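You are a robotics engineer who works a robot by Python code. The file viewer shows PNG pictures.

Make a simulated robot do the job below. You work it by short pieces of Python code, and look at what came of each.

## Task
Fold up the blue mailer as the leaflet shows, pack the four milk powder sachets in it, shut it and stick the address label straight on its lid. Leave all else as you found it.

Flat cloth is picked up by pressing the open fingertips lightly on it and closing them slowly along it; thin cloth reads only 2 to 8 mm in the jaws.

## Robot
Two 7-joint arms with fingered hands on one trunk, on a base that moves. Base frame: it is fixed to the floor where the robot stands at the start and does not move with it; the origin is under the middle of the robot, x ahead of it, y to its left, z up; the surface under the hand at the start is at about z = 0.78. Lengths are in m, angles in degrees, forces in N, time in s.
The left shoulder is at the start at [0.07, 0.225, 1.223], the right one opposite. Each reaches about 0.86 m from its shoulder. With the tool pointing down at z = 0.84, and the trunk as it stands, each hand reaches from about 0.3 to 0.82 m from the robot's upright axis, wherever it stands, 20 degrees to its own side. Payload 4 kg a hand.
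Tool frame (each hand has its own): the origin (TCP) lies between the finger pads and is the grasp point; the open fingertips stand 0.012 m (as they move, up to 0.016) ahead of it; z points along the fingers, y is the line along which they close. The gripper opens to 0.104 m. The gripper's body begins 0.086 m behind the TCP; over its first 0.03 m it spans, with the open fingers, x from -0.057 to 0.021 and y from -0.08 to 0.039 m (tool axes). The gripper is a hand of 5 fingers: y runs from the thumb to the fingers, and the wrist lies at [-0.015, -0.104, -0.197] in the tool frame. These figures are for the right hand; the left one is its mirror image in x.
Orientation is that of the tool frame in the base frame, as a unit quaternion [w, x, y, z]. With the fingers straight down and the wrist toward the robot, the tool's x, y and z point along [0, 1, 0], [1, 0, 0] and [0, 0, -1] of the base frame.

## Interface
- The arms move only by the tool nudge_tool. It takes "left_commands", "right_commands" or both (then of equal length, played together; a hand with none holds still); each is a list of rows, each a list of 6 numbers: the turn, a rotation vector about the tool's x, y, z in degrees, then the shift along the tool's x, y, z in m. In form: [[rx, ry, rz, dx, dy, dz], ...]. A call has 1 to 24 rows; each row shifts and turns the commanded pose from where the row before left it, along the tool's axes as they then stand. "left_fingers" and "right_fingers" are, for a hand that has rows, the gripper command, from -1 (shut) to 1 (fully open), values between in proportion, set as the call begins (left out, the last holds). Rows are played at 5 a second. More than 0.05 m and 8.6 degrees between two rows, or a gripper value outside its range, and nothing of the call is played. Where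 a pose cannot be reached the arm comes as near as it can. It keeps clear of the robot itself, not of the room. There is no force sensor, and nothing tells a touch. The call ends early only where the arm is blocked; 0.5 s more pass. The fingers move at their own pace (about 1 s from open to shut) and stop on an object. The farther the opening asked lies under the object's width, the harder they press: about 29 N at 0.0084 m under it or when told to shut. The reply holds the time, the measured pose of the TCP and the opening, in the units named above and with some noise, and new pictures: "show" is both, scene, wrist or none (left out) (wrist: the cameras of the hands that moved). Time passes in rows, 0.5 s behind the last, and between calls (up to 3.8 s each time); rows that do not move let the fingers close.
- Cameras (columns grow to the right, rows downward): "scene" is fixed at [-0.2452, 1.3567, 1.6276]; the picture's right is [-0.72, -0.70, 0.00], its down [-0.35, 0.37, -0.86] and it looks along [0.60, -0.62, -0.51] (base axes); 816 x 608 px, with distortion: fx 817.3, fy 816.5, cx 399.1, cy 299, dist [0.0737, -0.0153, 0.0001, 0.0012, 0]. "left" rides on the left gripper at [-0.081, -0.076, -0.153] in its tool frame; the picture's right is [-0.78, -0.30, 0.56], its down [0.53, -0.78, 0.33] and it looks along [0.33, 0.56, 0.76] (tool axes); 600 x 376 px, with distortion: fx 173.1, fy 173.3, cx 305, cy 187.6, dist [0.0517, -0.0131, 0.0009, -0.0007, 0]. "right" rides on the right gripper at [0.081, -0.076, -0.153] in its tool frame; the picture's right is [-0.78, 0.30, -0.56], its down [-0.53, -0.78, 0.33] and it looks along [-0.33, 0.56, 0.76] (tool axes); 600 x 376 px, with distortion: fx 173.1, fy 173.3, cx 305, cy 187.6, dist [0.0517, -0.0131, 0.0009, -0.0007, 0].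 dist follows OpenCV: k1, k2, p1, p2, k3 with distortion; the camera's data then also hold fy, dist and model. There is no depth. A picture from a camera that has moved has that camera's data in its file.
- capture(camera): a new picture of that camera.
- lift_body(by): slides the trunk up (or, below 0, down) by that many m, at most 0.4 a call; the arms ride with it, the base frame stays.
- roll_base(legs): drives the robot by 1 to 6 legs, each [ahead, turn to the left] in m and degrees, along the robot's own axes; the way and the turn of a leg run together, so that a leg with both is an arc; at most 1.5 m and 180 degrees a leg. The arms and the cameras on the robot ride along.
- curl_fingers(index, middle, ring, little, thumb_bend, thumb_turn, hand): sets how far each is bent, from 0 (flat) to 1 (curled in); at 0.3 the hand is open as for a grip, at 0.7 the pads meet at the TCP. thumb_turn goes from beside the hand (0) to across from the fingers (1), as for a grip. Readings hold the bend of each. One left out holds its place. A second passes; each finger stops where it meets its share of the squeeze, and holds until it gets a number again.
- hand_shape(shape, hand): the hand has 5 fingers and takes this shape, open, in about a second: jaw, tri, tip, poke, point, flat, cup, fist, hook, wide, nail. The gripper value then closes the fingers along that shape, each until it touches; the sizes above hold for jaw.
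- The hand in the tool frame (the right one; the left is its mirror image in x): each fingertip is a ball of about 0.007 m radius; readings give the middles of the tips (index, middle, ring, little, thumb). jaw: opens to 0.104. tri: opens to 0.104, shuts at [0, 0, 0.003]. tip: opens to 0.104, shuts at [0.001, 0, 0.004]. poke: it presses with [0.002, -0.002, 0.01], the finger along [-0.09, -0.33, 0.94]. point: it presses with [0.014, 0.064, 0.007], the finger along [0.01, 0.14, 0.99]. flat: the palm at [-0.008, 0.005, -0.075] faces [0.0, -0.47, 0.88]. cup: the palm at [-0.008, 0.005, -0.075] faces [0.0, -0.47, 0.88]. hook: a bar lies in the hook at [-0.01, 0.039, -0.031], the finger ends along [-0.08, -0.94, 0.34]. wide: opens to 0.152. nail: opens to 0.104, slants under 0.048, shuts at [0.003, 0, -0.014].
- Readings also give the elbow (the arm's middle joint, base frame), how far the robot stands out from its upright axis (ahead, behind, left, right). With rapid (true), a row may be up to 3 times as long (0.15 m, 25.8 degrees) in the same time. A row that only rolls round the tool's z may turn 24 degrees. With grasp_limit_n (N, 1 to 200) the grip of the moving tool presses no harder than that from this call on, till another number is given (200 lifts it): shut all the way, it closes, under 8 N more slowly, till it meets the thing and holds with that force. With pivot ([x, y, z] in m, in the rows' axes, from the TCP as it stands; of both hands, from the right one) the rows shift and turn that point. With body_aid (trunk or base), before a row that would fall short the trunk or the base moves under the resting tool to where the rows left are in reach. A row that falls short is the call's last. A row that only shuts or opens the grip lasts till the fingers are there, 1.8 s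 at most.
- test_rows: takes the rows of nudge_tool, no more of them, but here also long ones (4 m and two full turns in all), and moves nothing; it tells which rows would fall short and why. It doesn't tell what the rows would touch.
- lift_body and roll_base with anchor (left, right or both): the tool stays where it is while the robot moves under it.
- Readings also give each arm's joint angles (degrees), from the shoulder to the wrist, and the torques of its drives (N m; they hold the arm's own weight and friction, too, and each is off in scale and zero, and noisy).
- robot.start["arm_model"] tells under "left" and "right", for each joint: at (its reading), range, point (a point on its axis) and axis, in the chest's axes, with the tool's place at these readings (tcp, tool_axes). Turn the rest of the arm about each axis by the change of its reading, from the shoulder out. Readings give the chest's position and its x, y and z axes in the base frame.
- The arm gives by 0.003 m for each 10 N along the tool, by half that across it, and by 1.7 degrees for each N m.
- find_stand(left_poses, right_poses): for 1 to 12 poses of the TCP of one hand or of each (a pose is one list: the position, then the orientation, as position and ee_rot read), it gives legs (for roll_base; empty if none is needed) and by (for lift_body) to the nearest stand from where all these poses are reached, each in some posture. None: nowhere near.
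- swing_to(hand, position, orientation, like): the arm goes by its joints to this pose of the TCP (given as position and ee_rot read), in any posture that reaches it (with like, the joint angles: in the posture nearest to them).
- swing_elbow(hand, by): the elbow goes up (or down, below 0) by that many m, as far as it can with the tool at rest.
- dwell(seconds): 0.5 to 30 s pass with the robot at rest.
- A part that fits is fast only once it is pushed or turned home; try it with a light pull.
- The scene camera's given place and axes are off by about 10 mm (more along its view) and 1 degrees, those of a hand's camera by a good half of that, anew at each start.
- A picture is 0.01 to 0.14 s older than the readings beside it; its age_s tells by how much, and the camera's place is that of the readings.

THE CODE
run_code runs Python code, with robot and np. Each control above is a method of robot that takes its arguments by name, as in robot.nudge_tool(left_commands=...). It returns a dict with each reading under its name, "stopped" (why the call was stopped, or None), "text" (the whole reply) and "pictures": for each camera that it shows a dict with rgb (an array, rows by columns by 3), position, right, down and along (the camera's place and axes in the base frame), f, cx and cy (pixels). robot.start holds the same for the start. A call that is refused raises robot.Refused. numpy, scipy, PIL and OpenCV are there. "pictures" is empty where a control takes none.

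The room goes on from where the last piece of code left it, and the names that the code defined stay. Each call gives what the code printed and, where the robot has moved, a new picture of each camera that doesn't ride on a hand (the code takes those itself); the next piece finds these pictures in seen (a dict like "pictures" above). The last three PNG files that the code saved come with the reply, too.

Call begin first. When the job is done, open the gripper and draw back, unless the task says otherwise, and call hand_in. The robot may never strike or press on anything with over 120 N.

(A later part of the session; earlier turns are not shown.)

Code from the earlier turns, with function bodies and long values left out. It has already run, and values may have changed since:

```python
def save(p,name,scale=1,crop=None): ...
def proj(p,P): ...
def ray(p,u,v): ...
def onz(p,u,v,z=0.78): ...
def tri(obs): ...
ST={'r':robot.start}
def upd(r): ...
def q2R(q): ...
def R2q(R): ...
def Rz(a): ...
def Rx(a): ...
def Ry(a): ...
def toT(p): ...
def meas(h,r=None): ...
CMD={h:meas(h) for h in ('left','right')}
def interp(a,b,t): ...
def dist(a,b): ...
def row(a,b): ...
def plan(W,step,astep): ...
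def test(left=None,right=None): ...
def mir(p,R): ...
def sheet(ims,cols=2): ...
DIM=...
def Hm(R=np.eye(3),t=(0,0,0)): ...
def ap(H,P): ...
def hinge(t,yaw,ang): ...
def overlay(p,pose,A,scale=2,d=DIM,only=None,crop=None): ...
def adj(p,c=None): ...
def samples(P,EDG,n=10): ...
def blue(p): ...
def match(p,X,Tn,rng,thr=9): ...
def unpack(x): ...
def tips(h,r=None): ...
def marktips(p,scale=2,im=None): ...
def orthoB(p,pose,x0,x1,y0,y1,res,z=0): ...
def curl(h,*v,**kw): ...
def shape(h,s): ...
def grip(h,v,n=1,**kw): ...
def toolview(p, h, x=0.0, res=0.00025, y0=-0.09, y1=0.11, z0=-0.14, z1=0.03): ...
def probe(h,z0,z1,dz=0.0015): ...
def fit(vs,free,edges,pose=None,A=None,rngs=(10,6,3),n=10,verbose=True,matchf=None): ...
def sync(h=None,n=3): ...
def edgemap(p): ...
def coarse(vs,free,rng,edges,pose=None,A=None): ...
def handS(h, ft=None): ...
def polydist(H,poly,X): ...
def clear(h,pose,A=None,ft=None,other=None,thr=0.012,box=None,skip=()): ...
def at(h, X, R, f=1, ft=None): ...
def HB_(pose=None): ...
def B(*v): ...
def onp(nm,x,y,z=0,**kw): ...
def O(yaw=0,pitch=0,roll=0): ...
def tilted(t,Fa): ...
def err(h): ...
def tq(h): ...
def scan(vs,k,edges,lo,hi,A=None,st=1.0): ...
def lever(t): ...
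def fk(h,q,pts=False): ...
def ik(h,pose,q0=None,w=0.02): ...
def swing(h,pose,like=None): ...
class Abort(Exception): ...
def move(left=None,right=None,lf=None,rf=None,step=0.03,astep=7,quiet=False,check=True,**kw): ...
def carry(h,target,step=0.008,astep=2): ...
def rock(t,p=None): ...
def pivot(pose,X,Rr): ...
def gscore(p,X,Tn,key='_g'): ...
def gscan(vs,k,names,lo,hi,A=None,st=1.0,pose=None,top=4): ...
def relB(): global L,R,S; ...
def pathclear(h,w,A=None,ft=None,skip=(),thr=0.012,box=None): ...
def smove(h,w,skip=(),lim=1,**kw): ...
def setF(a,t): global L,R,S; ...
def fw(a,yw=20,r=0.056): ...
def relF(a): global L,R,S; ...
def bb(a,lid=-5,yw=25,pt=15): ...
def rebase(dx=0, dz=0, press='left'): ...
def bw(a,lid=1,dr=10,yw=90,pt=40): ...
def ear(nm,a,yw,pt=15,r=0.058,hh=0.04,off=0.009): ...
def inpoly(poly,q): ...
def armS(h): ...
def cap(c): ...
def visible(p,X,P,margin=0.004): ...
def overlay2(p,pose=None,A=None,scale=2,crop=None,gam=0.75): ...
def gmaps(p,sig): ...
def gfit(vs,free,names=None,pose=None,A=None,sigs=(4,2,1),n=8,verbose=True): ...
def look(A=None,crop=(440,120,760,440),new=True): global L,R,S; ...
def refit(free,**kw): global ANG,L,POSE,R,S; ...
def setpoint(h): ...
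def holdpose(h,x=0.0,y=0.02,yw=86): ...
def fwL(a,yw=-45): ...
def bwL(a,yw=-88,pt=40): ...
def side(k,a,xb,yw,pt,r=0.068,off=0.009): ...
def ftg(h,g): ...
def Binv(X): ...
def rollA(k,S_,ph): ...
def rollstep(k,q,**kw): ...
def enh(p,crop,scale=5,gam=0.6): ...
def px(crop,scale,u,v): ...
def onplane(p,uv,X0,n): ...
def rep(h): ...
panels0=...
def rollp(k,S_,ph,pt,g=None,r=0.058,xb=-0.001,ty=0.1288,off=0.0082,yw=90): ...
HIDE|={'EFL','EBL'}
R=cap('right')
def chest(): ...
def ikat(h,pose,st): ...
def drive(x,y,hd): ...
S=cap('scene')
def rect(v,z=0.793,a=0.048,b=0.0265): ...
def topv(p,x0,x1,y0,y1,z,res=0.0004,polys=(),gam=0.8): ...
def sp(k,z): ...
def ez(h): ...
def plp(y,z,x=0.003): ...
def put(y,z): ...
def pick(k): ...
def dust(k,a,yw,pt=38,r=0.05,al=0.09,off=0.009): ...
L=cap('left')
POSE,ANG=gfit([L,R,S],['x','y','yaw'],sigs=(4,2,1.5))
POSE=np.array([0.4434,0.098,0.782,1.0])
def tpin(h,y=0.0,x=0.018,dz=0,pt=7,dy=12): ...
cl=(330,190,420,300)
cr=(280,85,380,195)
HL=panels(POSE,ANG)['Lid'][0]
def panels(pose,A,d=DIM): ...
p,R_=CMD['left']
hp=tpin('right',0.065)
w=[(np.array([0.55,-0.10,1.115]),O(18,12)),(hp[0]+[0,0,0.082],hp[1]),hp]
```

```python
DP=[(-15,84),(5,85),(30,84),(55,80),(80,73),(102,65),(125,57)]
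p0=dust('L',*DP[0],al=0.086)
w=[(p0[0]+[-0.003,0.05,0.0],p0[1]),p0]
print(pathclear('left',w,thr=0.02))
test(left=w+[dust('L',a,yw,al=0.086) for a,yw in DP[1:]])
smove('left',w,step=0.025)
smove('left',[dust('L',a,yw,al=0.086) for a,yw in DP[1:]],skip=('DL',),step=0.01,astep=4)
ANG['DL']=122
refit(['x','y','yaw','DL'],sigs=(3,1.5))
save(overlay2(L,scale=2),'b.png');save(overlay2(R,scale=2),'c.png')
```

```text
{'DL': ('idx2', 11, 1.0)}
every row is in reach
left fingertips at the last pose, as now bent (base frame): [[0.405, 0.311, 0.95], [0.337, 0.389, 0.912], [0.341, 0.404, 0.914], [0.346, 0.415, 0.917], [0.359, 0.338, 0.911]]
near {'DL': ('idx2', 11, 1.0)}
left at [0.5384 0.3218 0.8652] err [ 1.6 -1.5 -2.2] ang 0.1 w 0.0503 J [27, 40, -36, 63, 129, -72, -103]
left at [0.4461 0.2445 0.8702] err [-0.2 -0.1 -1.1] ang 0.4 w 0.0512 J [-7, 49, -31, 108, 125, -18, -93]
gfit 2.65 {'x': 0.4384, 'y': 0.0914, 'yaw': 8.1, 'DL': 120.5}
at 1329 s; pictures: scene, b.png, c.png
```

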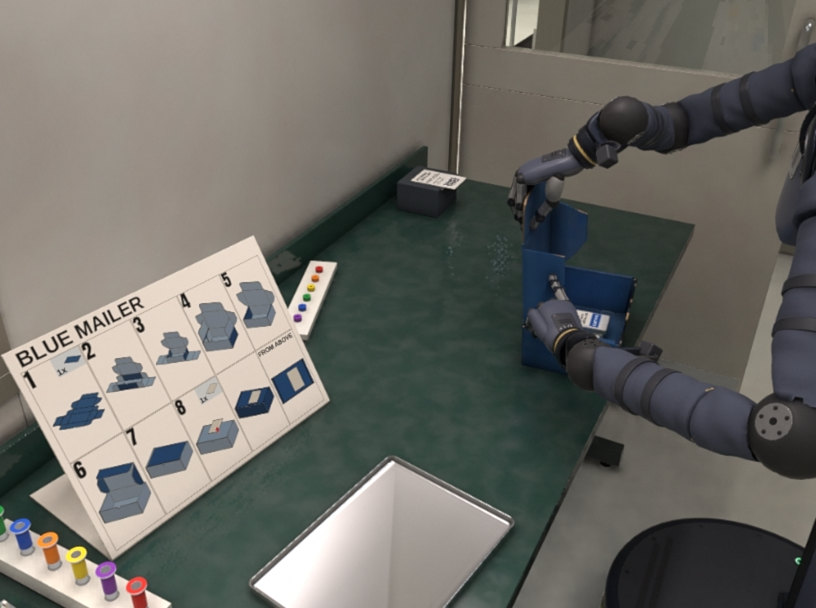

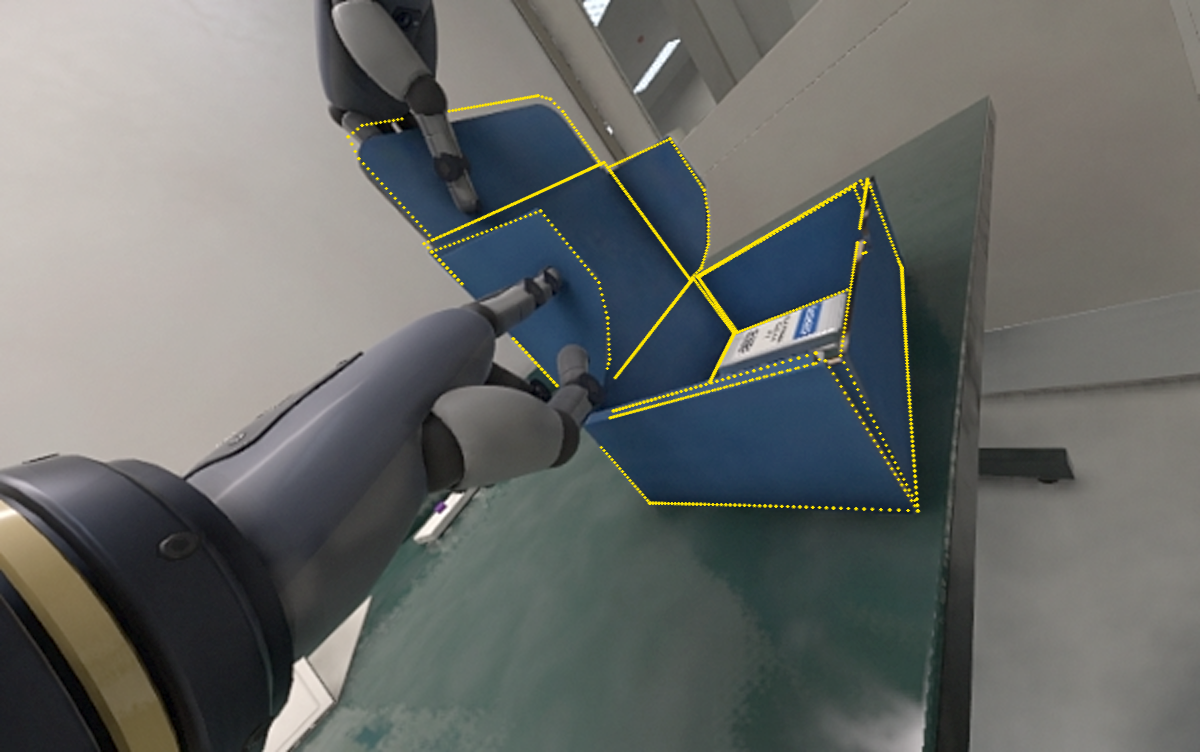

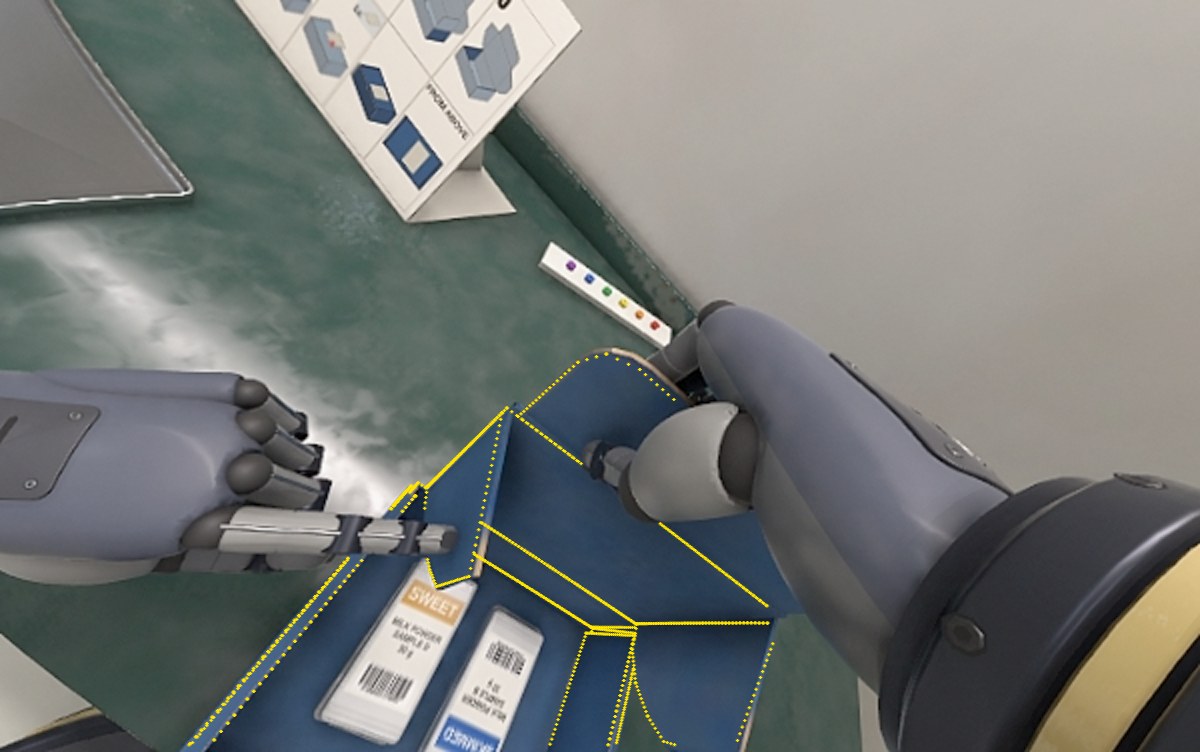

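```python
upd(robot.dwell(seconds=20))
smove('left',[dust('L',105,66,al=0.086),dust('L',85,74,al=0.086),dust('L',70,78,al=0.086)],skip=('DL',),step=0.01,astep=4)
ANG['DL']=96; ANG['Lid']=-1.5
refit(['x','y','yaw','Lid','DL'],sigs=(2,1.2))
save(overlay2(L,scale=2),'b.png');save(overlay2(R,scale=2),'c.png')
```

```text
left at [0.4536 0.2947 0.871 ] err [ 1.6  0.8 -0.2] ang 0.6 w 0.0511 J [2, 50, -28, 94, 132, -48, -100]
gfit 2.91 {'x': 0.4363, 'y': 0.0909, 'yaw': 7.6, 'Lid': -2.3, 'DL': 94.5}
at 1352 s; pictures: scene, b.png, c.png
```

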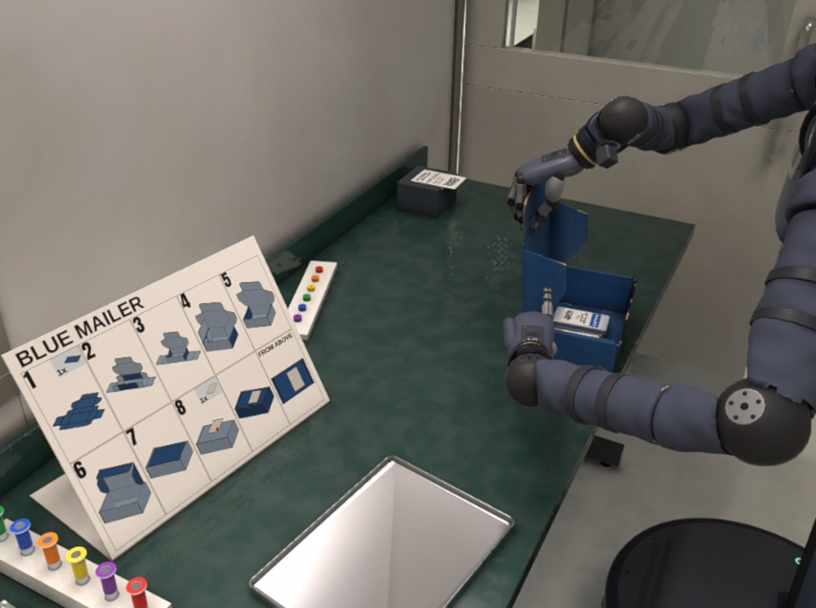

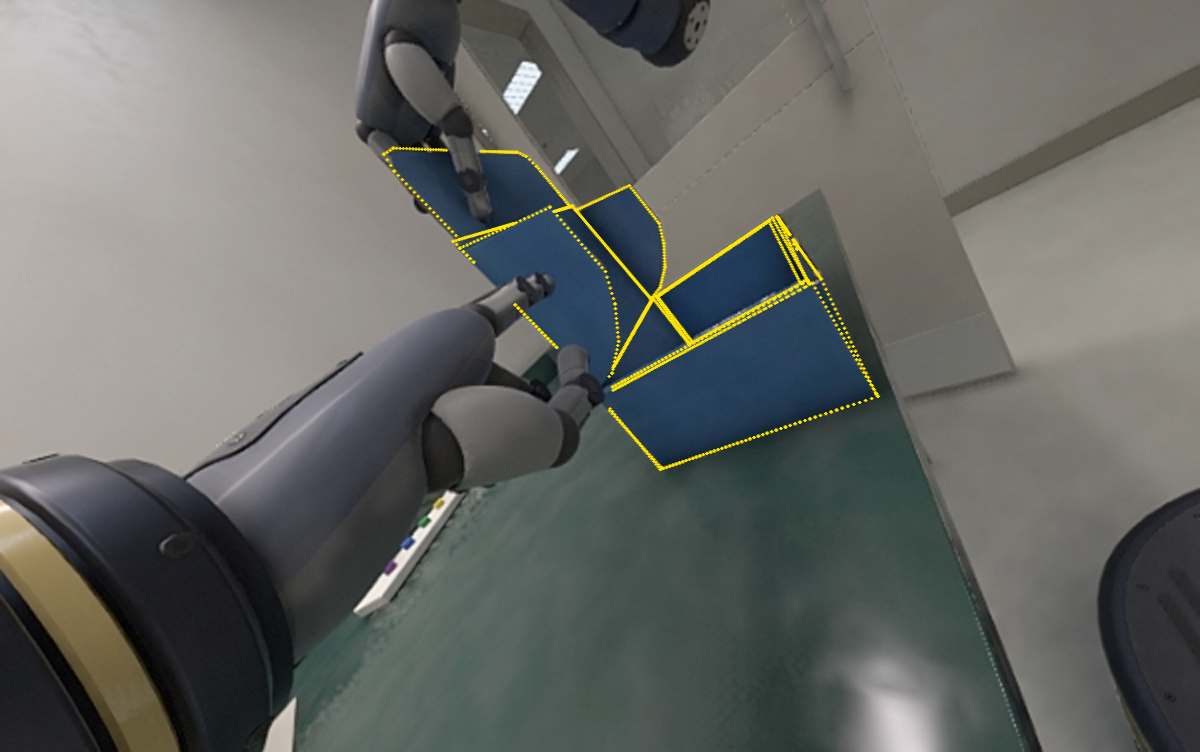

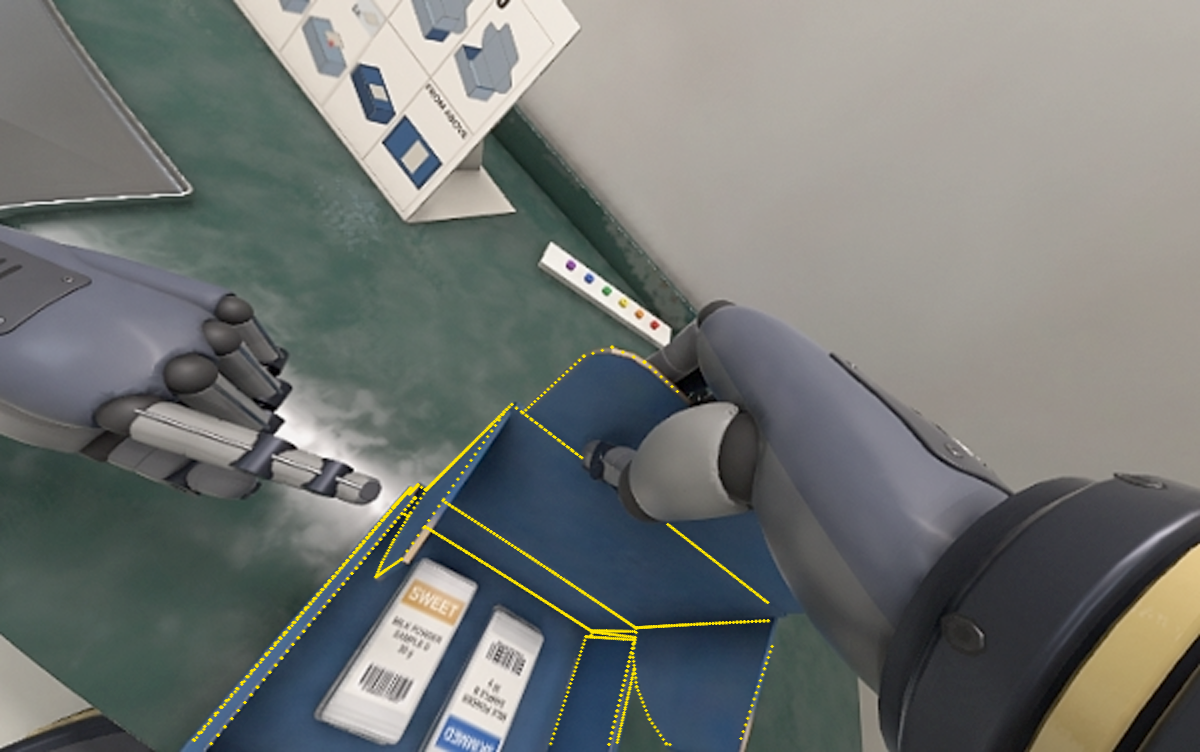

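```python
ANG['DL']=96
P_keep=POSE.copy(); A_keep=dict(ANG)
POSE=np.array([0.44,0.095,0.782,0.0]); ANG['Lid']=-1
def tk(T_,pt,y=-0.03,r=0.054,lid=None,dy=10):
    kw=dict(T=T_); 
    if lid is not None: kw['Lid']=lid
    return (onp('T',r,y,0,**kw),O(POSE[3]+dy*np.cos(np.radians(min(pt,90))),pt))
def wpin(k,x=-0.04,z=0.052,pt=12,dy=5):
    s=1 if k=='L' else -1
    return (B(x,s*0.1178,z),O(POSE[3]-s*(90+dy),pt))
TP=[(0,3),(10,20),(25,35),(45,50),(70,68),(90,80),(110,92)]
hp=wpin('L')
print('holder',clear('left',hp,ft=ftg('left',-0.9),thr=0.025),clear('left',(hp[0]+[0,0,0.06],hp[1]),ft=ftg('left',-0.3),thr=0.025))
for T_,pt in TP:
    print(T_,np.round(tk(T_,pt)[0],3),clear('right',tk(T_,pt),dict(ANG,T=T_),ftg('right',-0.95),other=(hp,ftg('left',-0.9)),thr=0.02))
for st in [(-0.10,0.10,1.22,0),(-0.15,0.10,1.2,0),(-0.10,0.10,1.15,0),(-0.05,0.10,1.2,0)]:
    print(st,ikat('left',hp,st))
    for T_,pt in TP[::2]: print('   ',T_,ikat('right',tk(T_,pt),st))
POSE=P_keep; ANG=A_keep
```

```text
holder {'F': ('idx1', 23), 'DL': ('lit1', 1), 'SL': ('thT', -1), 'RL': ('idx2', 6), 'IL': ('idxT', -3)} {'DL': ('lit1', 0), 'SL': ('thT', 23), 'RL': ('thT', 23)}
0 [0.535 0.065 1.067] {'T': ('idxT', 0)}
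10 [0.526 0.065 1.067] {'T': ('thT', 0)}
25 [0.512 0.065 1.064] {'T': ('thT', 0)}
45 [0.496 0.065 1.054] {'T': ('thT', 0)}
70 [0.482 0.065 1.035] {'T': ('idxT', 0)}
90 [0.478 0.065 1.017] {'T': ('idxT', 0)}
110 [0.48  0.065 0.999] {'T': ('midT', -1)}
(-0.1, 0.1, 1.22, 0) ([31, 26, -29, 83, 83, -83, -71], 0.0)
    0 ([59, 6, -35, 90, 21, -98, 29], 0.0)
    25 ([38, 12, -40, 114, -7, -76, 38], 0.0)
    70 ([21, 18, -52, 112, -65, -52, 78], 0.0)
    110 ([24, 16, -62, 87, -107, -68, 116], 0.0)
(-0.15, 0.1, 1.2, 0) ([39, 22, -29, 71, 82, -87, -75], 0.0)
    0 ([66, 3, -34, 75, 22, -92, 25], 0.0)
    25 ([45, 10, -38, 104, -3, -72, 36], 0.0)
    70 ([27, 15, -48, 105, -60, -48, 76], 0.0)
    110 ([29, 13, -58, 81, -106, -63, 119], 0.0)
(-0.1, 0.1, 1.15, 0) ([35, 28, -27, 90, 85, -88, -62], 0.0)
    0 ([68, 4, -34, 87, 25, -104, 29], 0.0)
    25 ([47, 10, -37, 115, -1, -85, 35], 0.0)
    70 ([26, 16, -48, 119, -52, -55, 62], 0.0)
    110 ([23, 16, -56, 99, -102, -59, 106], 0.0)
(-0.05, 0.1, 1.2, 0) ([25, 32, -29, 97, 84, -82, -64], 0.0)
    0 ([58, 7, -36, 101, 22, -107, 33], 0.0)
    25 ([37, 12, -41, 124, -8, -85, 38], 0.0)
    70 ([18, 20, -54, 122, -64, -57, 71], 0.0)
    110 ([19, 20, -63, 99, -107, -68, 108], 0.0)
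at 1352 s; pictures: none, as the robot has not moved
```

```python
p,R_=CMD['left']
smove('left',[(p+[-0.005,0.05,0.01],R_),(np.array([0.43,0.35,0.94]),O(-88,15))],step=0.03)
shape('left','jaw'); grip('left',-0.35,3)
p,R_=CMD['right']
move(right=(p+[0,0,0.005],R_),step=0.003,quiet=True); grip('right',-0.2,3)
smove('right',[(p+[0,0,0.085],R_),(np.array([0.52,0.065,1.112]),O(12,10))],step=0.03)
upd(robot.roll_base(legs=[[-0.15,0]],anchor='both')); upd(robot.lift_body(by=-0.06,anchor='both')); sync(); print(chest())
refit(['x','y','yaw','Lid','T'],sigs=(3,1.5))
def wpin(k,x=-0.05,z=0.052,pt=15,dy=9):
    s=1 if k=='L' else -1
    return (B(x,s*0.1178,z),O(POSE[3]-s*(90+dy),pt))
hp=wpin('L'); w=[(hp[0]+[-0.012,0.01,0.06],hp[1]),(hp[0]+[0,0,0.02],hp[1]),hp]
print(pathclear('left',w,thr=0.02)); print(ST['r']['left_joint angles'],ST['r']['right_joint angles'])
save(overlay2(L,scale=2),'b.png');save(overlay2(R,scale=2),'c.png')
```

```text
left at [0.4288 0.3503 0.9408] err [-1.2  0.3  0.8] ang 0.3 w 0.0511 J [20, 65, -36, 104, 115, -64, -77]
right at [0.5183 0.065  1.1139] err [-1.7  0.   1.9] ang 0.1 w 0.0407 J [64, 29, -61, 129, 33, -102, 65]
[-0.1157  0.0945  1.2234  2.0189]
gfit 2.68 {'x': 0.4393, 'y': 0.0927, 'yaw': 7.0, 'Lid': -1.5, 'T': 1.1}
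{'DL': ('lit1', 8, 0.9), 'RL': ('idxT', 8, 0.85), 'IL': ('idxT', 8, 0.85), 'F': ('idx2', 10, 1.0), 'SL': ('thT', 13, 0.9)}
[49.1, 45.2, -41.2, 73.7, 108.7, -82.8, -75.3] [74.3, 22.0, -56.6, 96.2, 39.6, -87.7, 47.3]
at 1368 s; pictures: scene, b.png, c.png
```

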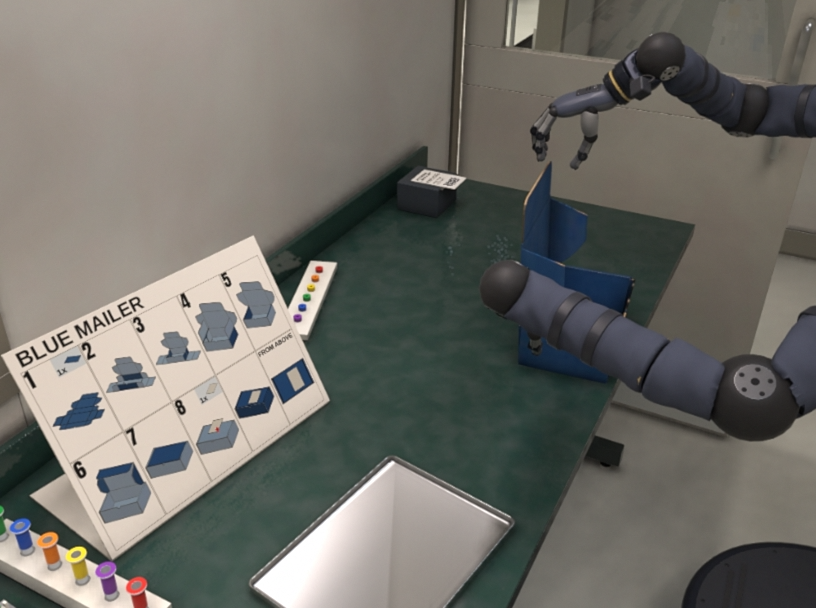

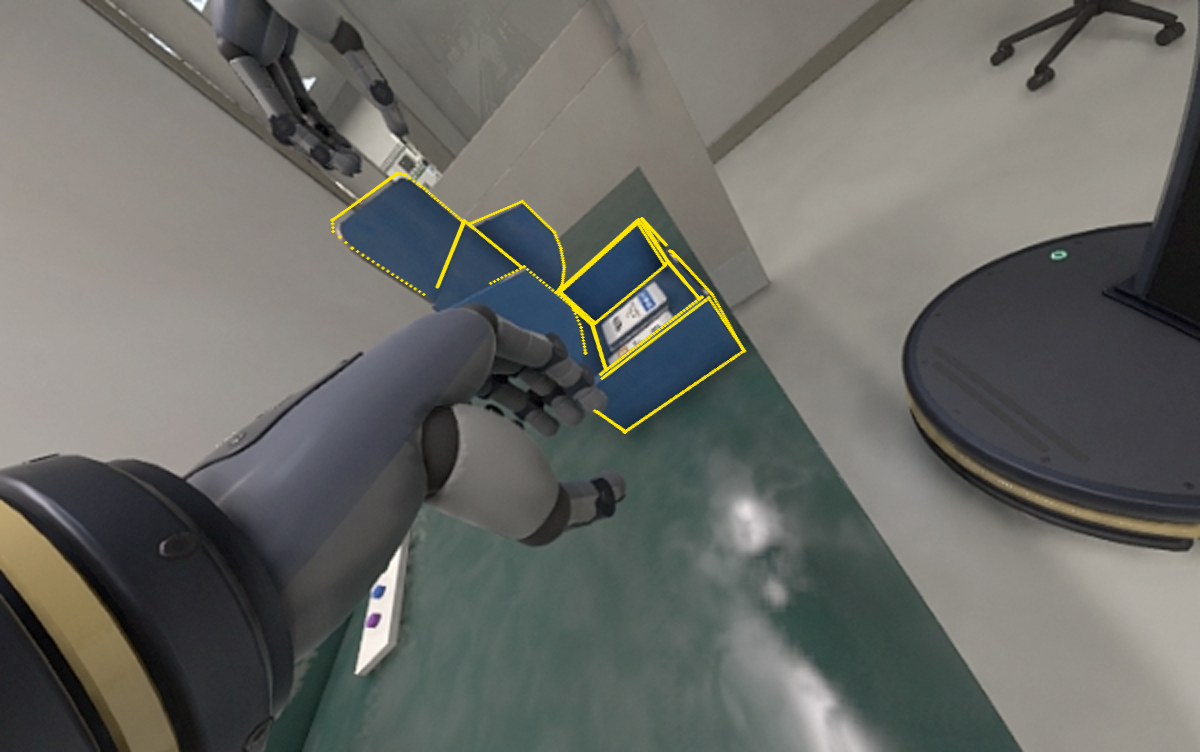

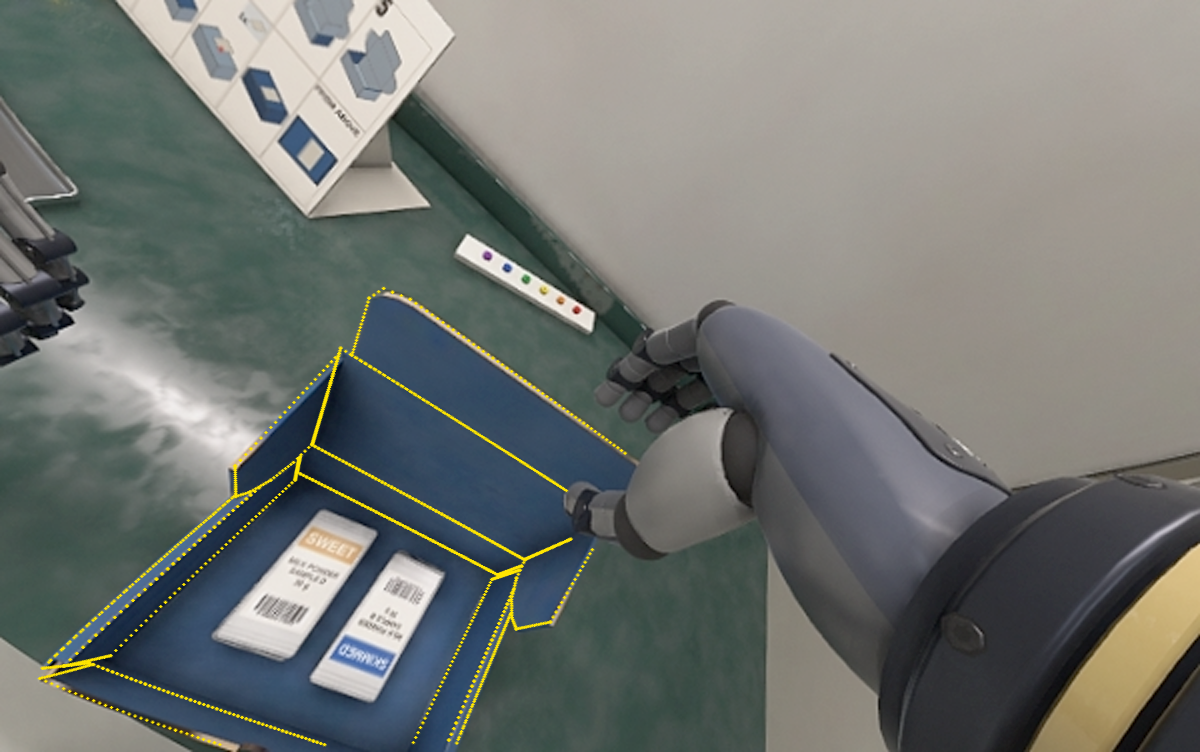

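```python
smove('left',w,step=0.02)
grip('left',-1,5); rep('left')
refit(['x','y','yaw'],sigs=(4,2,1.5))
tgt=np.array([0.44,0.095,0.782,0.0])
carry('left',tgt,step=0.006,astep=1.5)
POSE=tgt.copy(); POSE[3]=1.5
refit(['x','y','yaw'],sigs=(4,2,1.5)); rep('left')
save(overlay2(L,scale=2),'b.png');save(overlay2(R,scale=2),'c.png')
```

```text
near {'RL': ('idxT', 8, 0.85), 'IL': ('idxT', 8, 0.85), 'F': ('idx2', 10, 1.0), 'DL': ('lit1', 8, 0.9)}
left at [0.3767 0.2063 0.8341] err [1.3 2.7 0.1] ang 0.3 w 0.0348 J [39, 35, -49, 84, 98, -67, -71]
w 0.0065 idx [-0.057   0.1077  0.0531] mid [-0.0385  0.1086  0.0512] ring [-0.0221  0.1085  0.0539] th [-0.0485  0.1267  0.0478] err [1.6 2.4 0.1]
gfit 2.80 {'x': 0.4418, 'y': 0.0948, 'yaw': 7.8}
left at [0.3894 0.2131 0.8324] err [ 0.6  1.3 -1.6] ang 0.3 w 0.0066 J [43, 31, -50, 74, 101, -75, -80]
gfit 2.81 {'x': 0.4465, 'y': 0.098, 'yaw': 4.7}
w 0.0066 idx [-0.0574  0.1078  0.0514] mid [-0.0392  0.1063  0.0496] ring [-0.0228  0.1071  0.0512] th [-0.0473  0.126   0.0461] err [ 0.6  1.3 -1.6]
at 1376 s; pictures: scene, b.png, c.png
```

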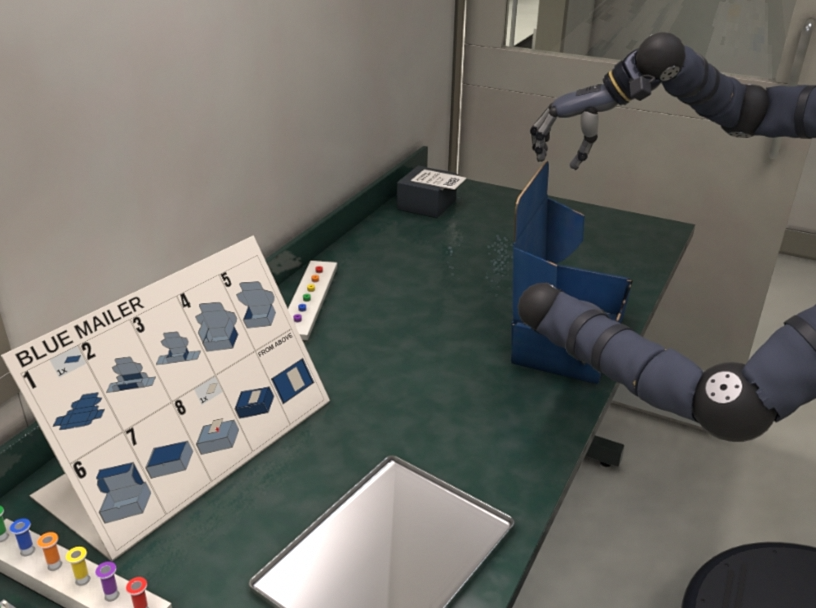

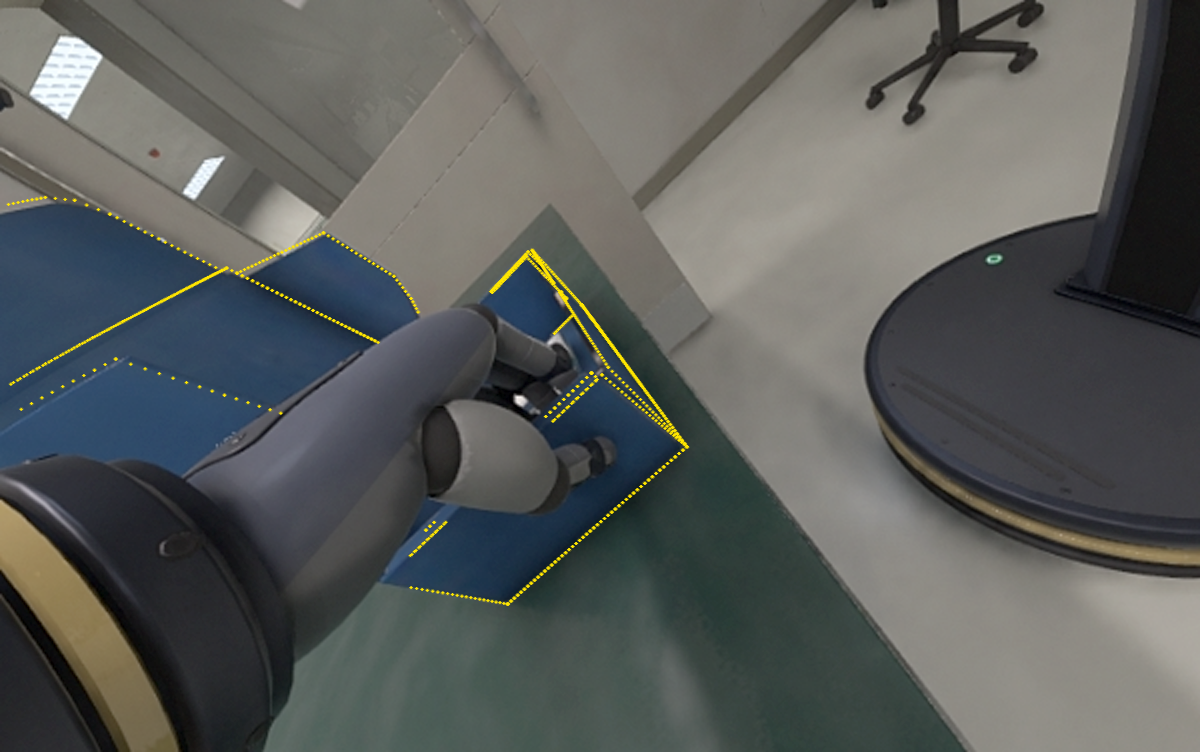

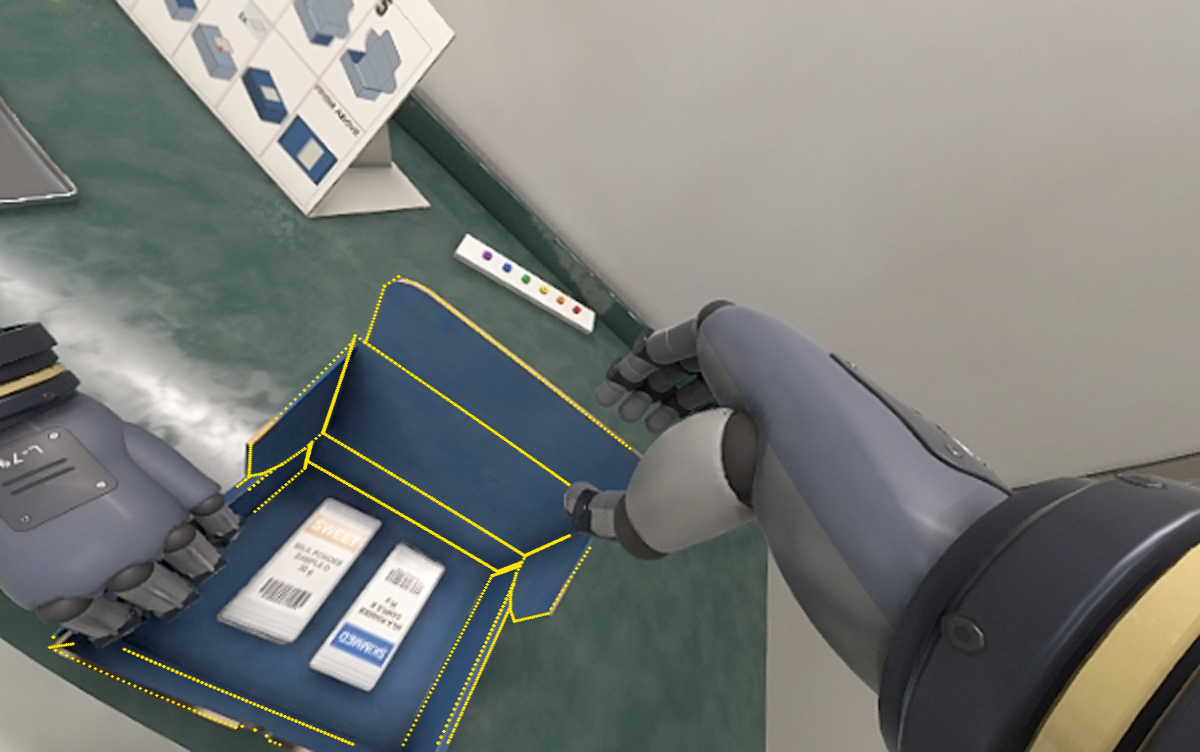

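```python
def tk(T_,pt,y=-0.025,r=0.055,dy=8,**kw):
    return (onp('T',r,y,0,T=T_,**kw),O(POSE[3],pt)@Rz(-dy))
ANG['T']=0.5
TP=[(8,20),(25,35),(45,50),(70,68),(90,80),(111,92)]
for T_,pt in TP: print(T_,clear('right',tk(T_,pt),dict(ANG,T=T_),ftg('right',-0.95),other=meas('left'),thr=0.02))
test(right=[tk(0.5,6)]+[tk(*q) for q in TP])
smove('right',[(tk(0.5,6)[0]+[0,0,0.04],tk(0.5,6)[1]),tk(0.5,6)],step=0.02)
grip('right',-1,5); print(ST['r']['right_width'])
move(right=[tk(*q) for q in TP[:3]],step=0.005,astep=3)
ANG['T']=45
refit(['x','y','yaw','Lid','T'],sigs=(4,2,1.5))
save(overlay2(S,scale=3,crop=(480,100,740,400)),'a.png');save(overlay2(L,scale=2),'b.png');save(overlay2(R,scale=2),'c.png')
```

```text
8 {'T': ('thT', 0)}
25 {'T': ('thT', 0)}
45 {'T': ('idxT', 0)}
70 {'T': ('idxT', 0)}
90 {'T': ('idxT', -1)}
111 {'T': ('idxT', -2)}
every row is in reach
right fingertips at the last pose, as now bent (base frame): [[0.451, 0.217, 1.023], [0.456, 0.201, 1.026], [0.458, 0.184, 1.028], [0.452, 0.167, 1.031], [0.456, 0.204, 0.968]]
right at [0.5463 0.0805 1.0666] err [ 1.1 -0.4 -1.7] ang 0.0 w 0.0407 J [73, 18, -59, 86, 39, -83, 44]
0.0
right at [0.5051 0.0786 1.058 ] err [-0.7  0.9  2.8] ang 0.3 w 0.0 J [54, 29, -70, 114, -20, -70, 70]
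gfit 2.89 {'x': 0.441, 'y': 0.0951, 'yaw': 0.8, 'Lid': -1.5, 'T': 42.4}
at 1383 s; pictures: scene, a.png, b.png, c.png
```

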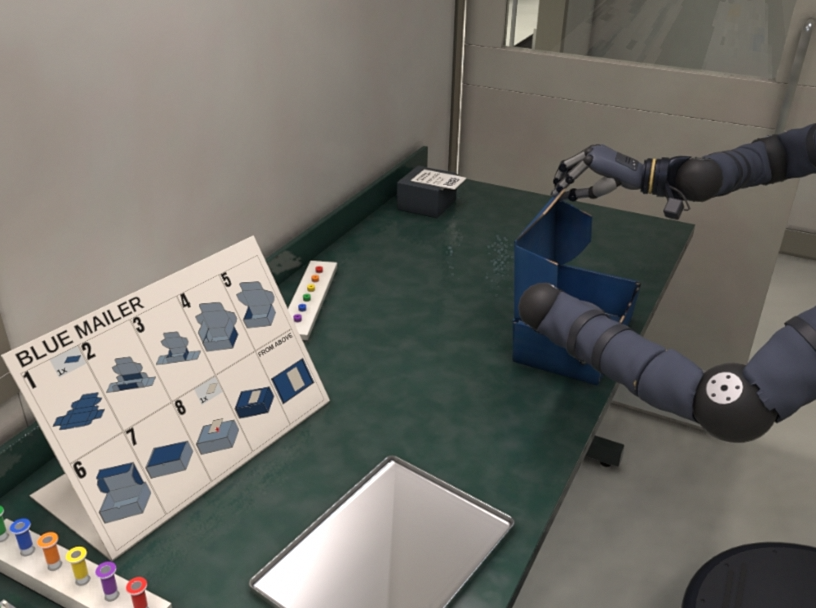

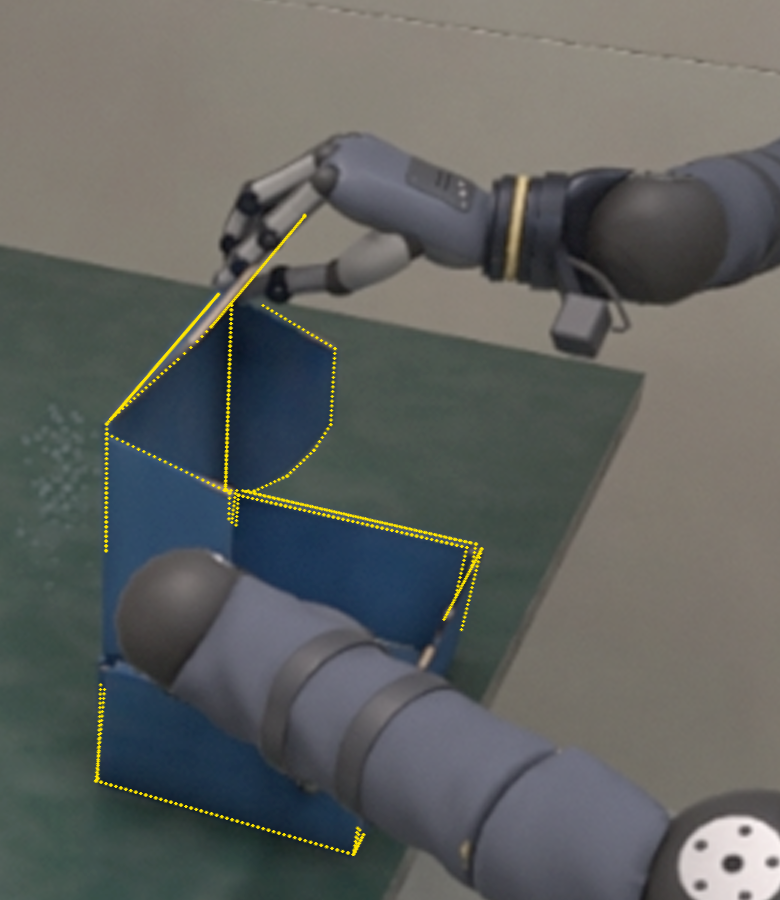

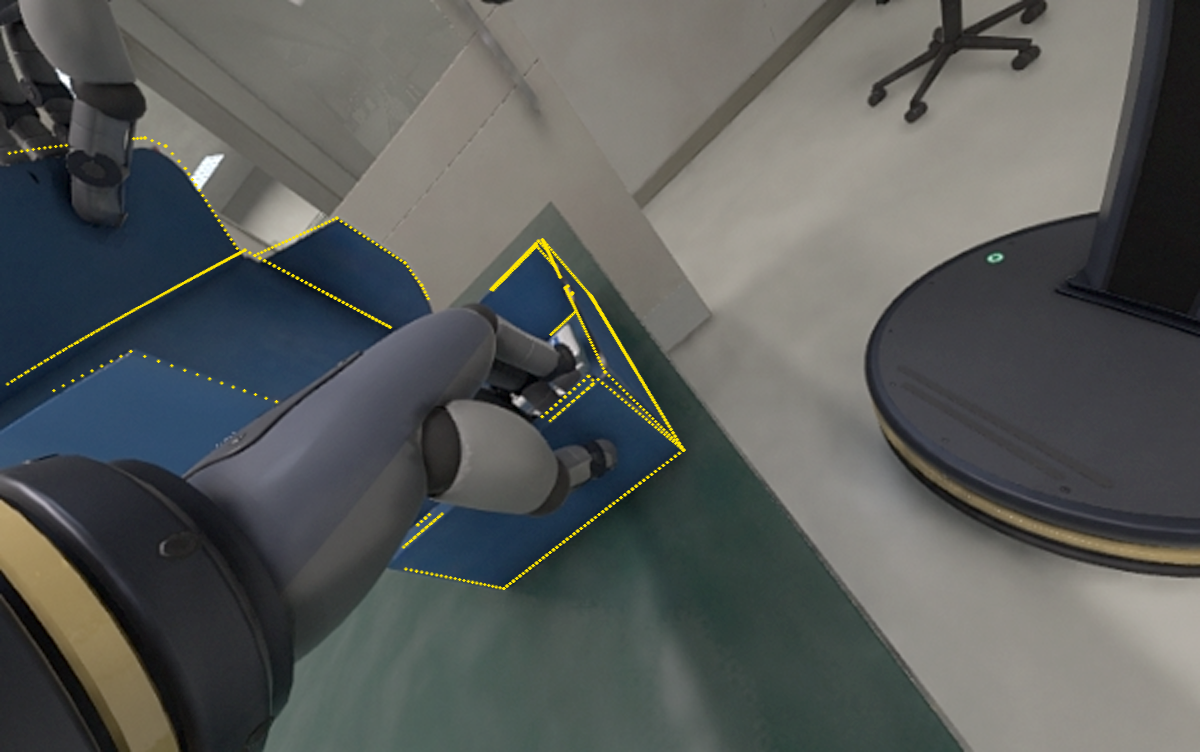

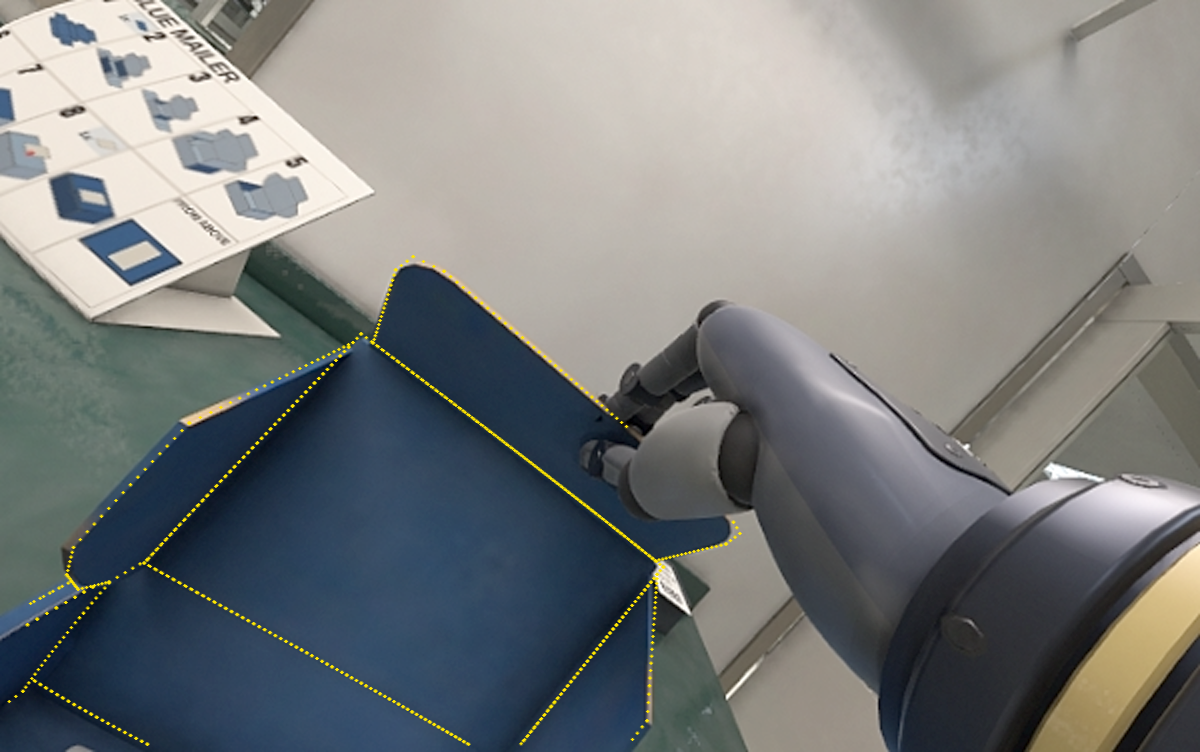

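```python
yb=Binv(CMD['right'][0])[0][1]; print(yb)
smove('right',[tk(*q,y=yb) for q in TP[3:]],skip=('T',),step=0.006,astep=3.5)
ANG['T']=108
refit(['x','y','yaw','Lid','T'],sigs=(3,1.5))
save(overlay2(R,scale=2),'a.png')
upd(robot.dwell(seconds=3))
smove('right',[tk(92,82,y=yb),tk(78,74,y=yb)],skip=('T',),step=0.006,astep=3.5)
grip('right',-0.2,3)
ANG['T']=78
refit(['x','y','yaw','Lid','T'],sigs=(4,2,1.5))
save(overlay2(S,scale=3,crop=(480,100,740,400)),'b.png');save(overlay2(R,scale=2),'c.png')
```

```text
-0.018234476672920996
right at [0.4819 0.0785 1.0008] err [0.2 1.  3. ] ang 0.6 w 0.0 J [41, 22, -84, 85, -91, -80, 109]
gfit 3.04 {'x': 0.4395, 'y': 0.0951, 'yaw': 1.2, 'Lid': -0.8, 'T': 111.0}
right at [0.4802 0.0783 1.0262] err [ 2.   0.6 -2.2] ang 0.1 w 0.0 J [42, 27, -78, 106, -65, -71, 90]
gfit 2.93 {'x': 0.4404, 'y': 0.0938, 'yaw': 0.5, 'Lid': -0.8, 'T': 82.0}
at 1393 s; pictures: scene, a.png, b.png, c.png
```

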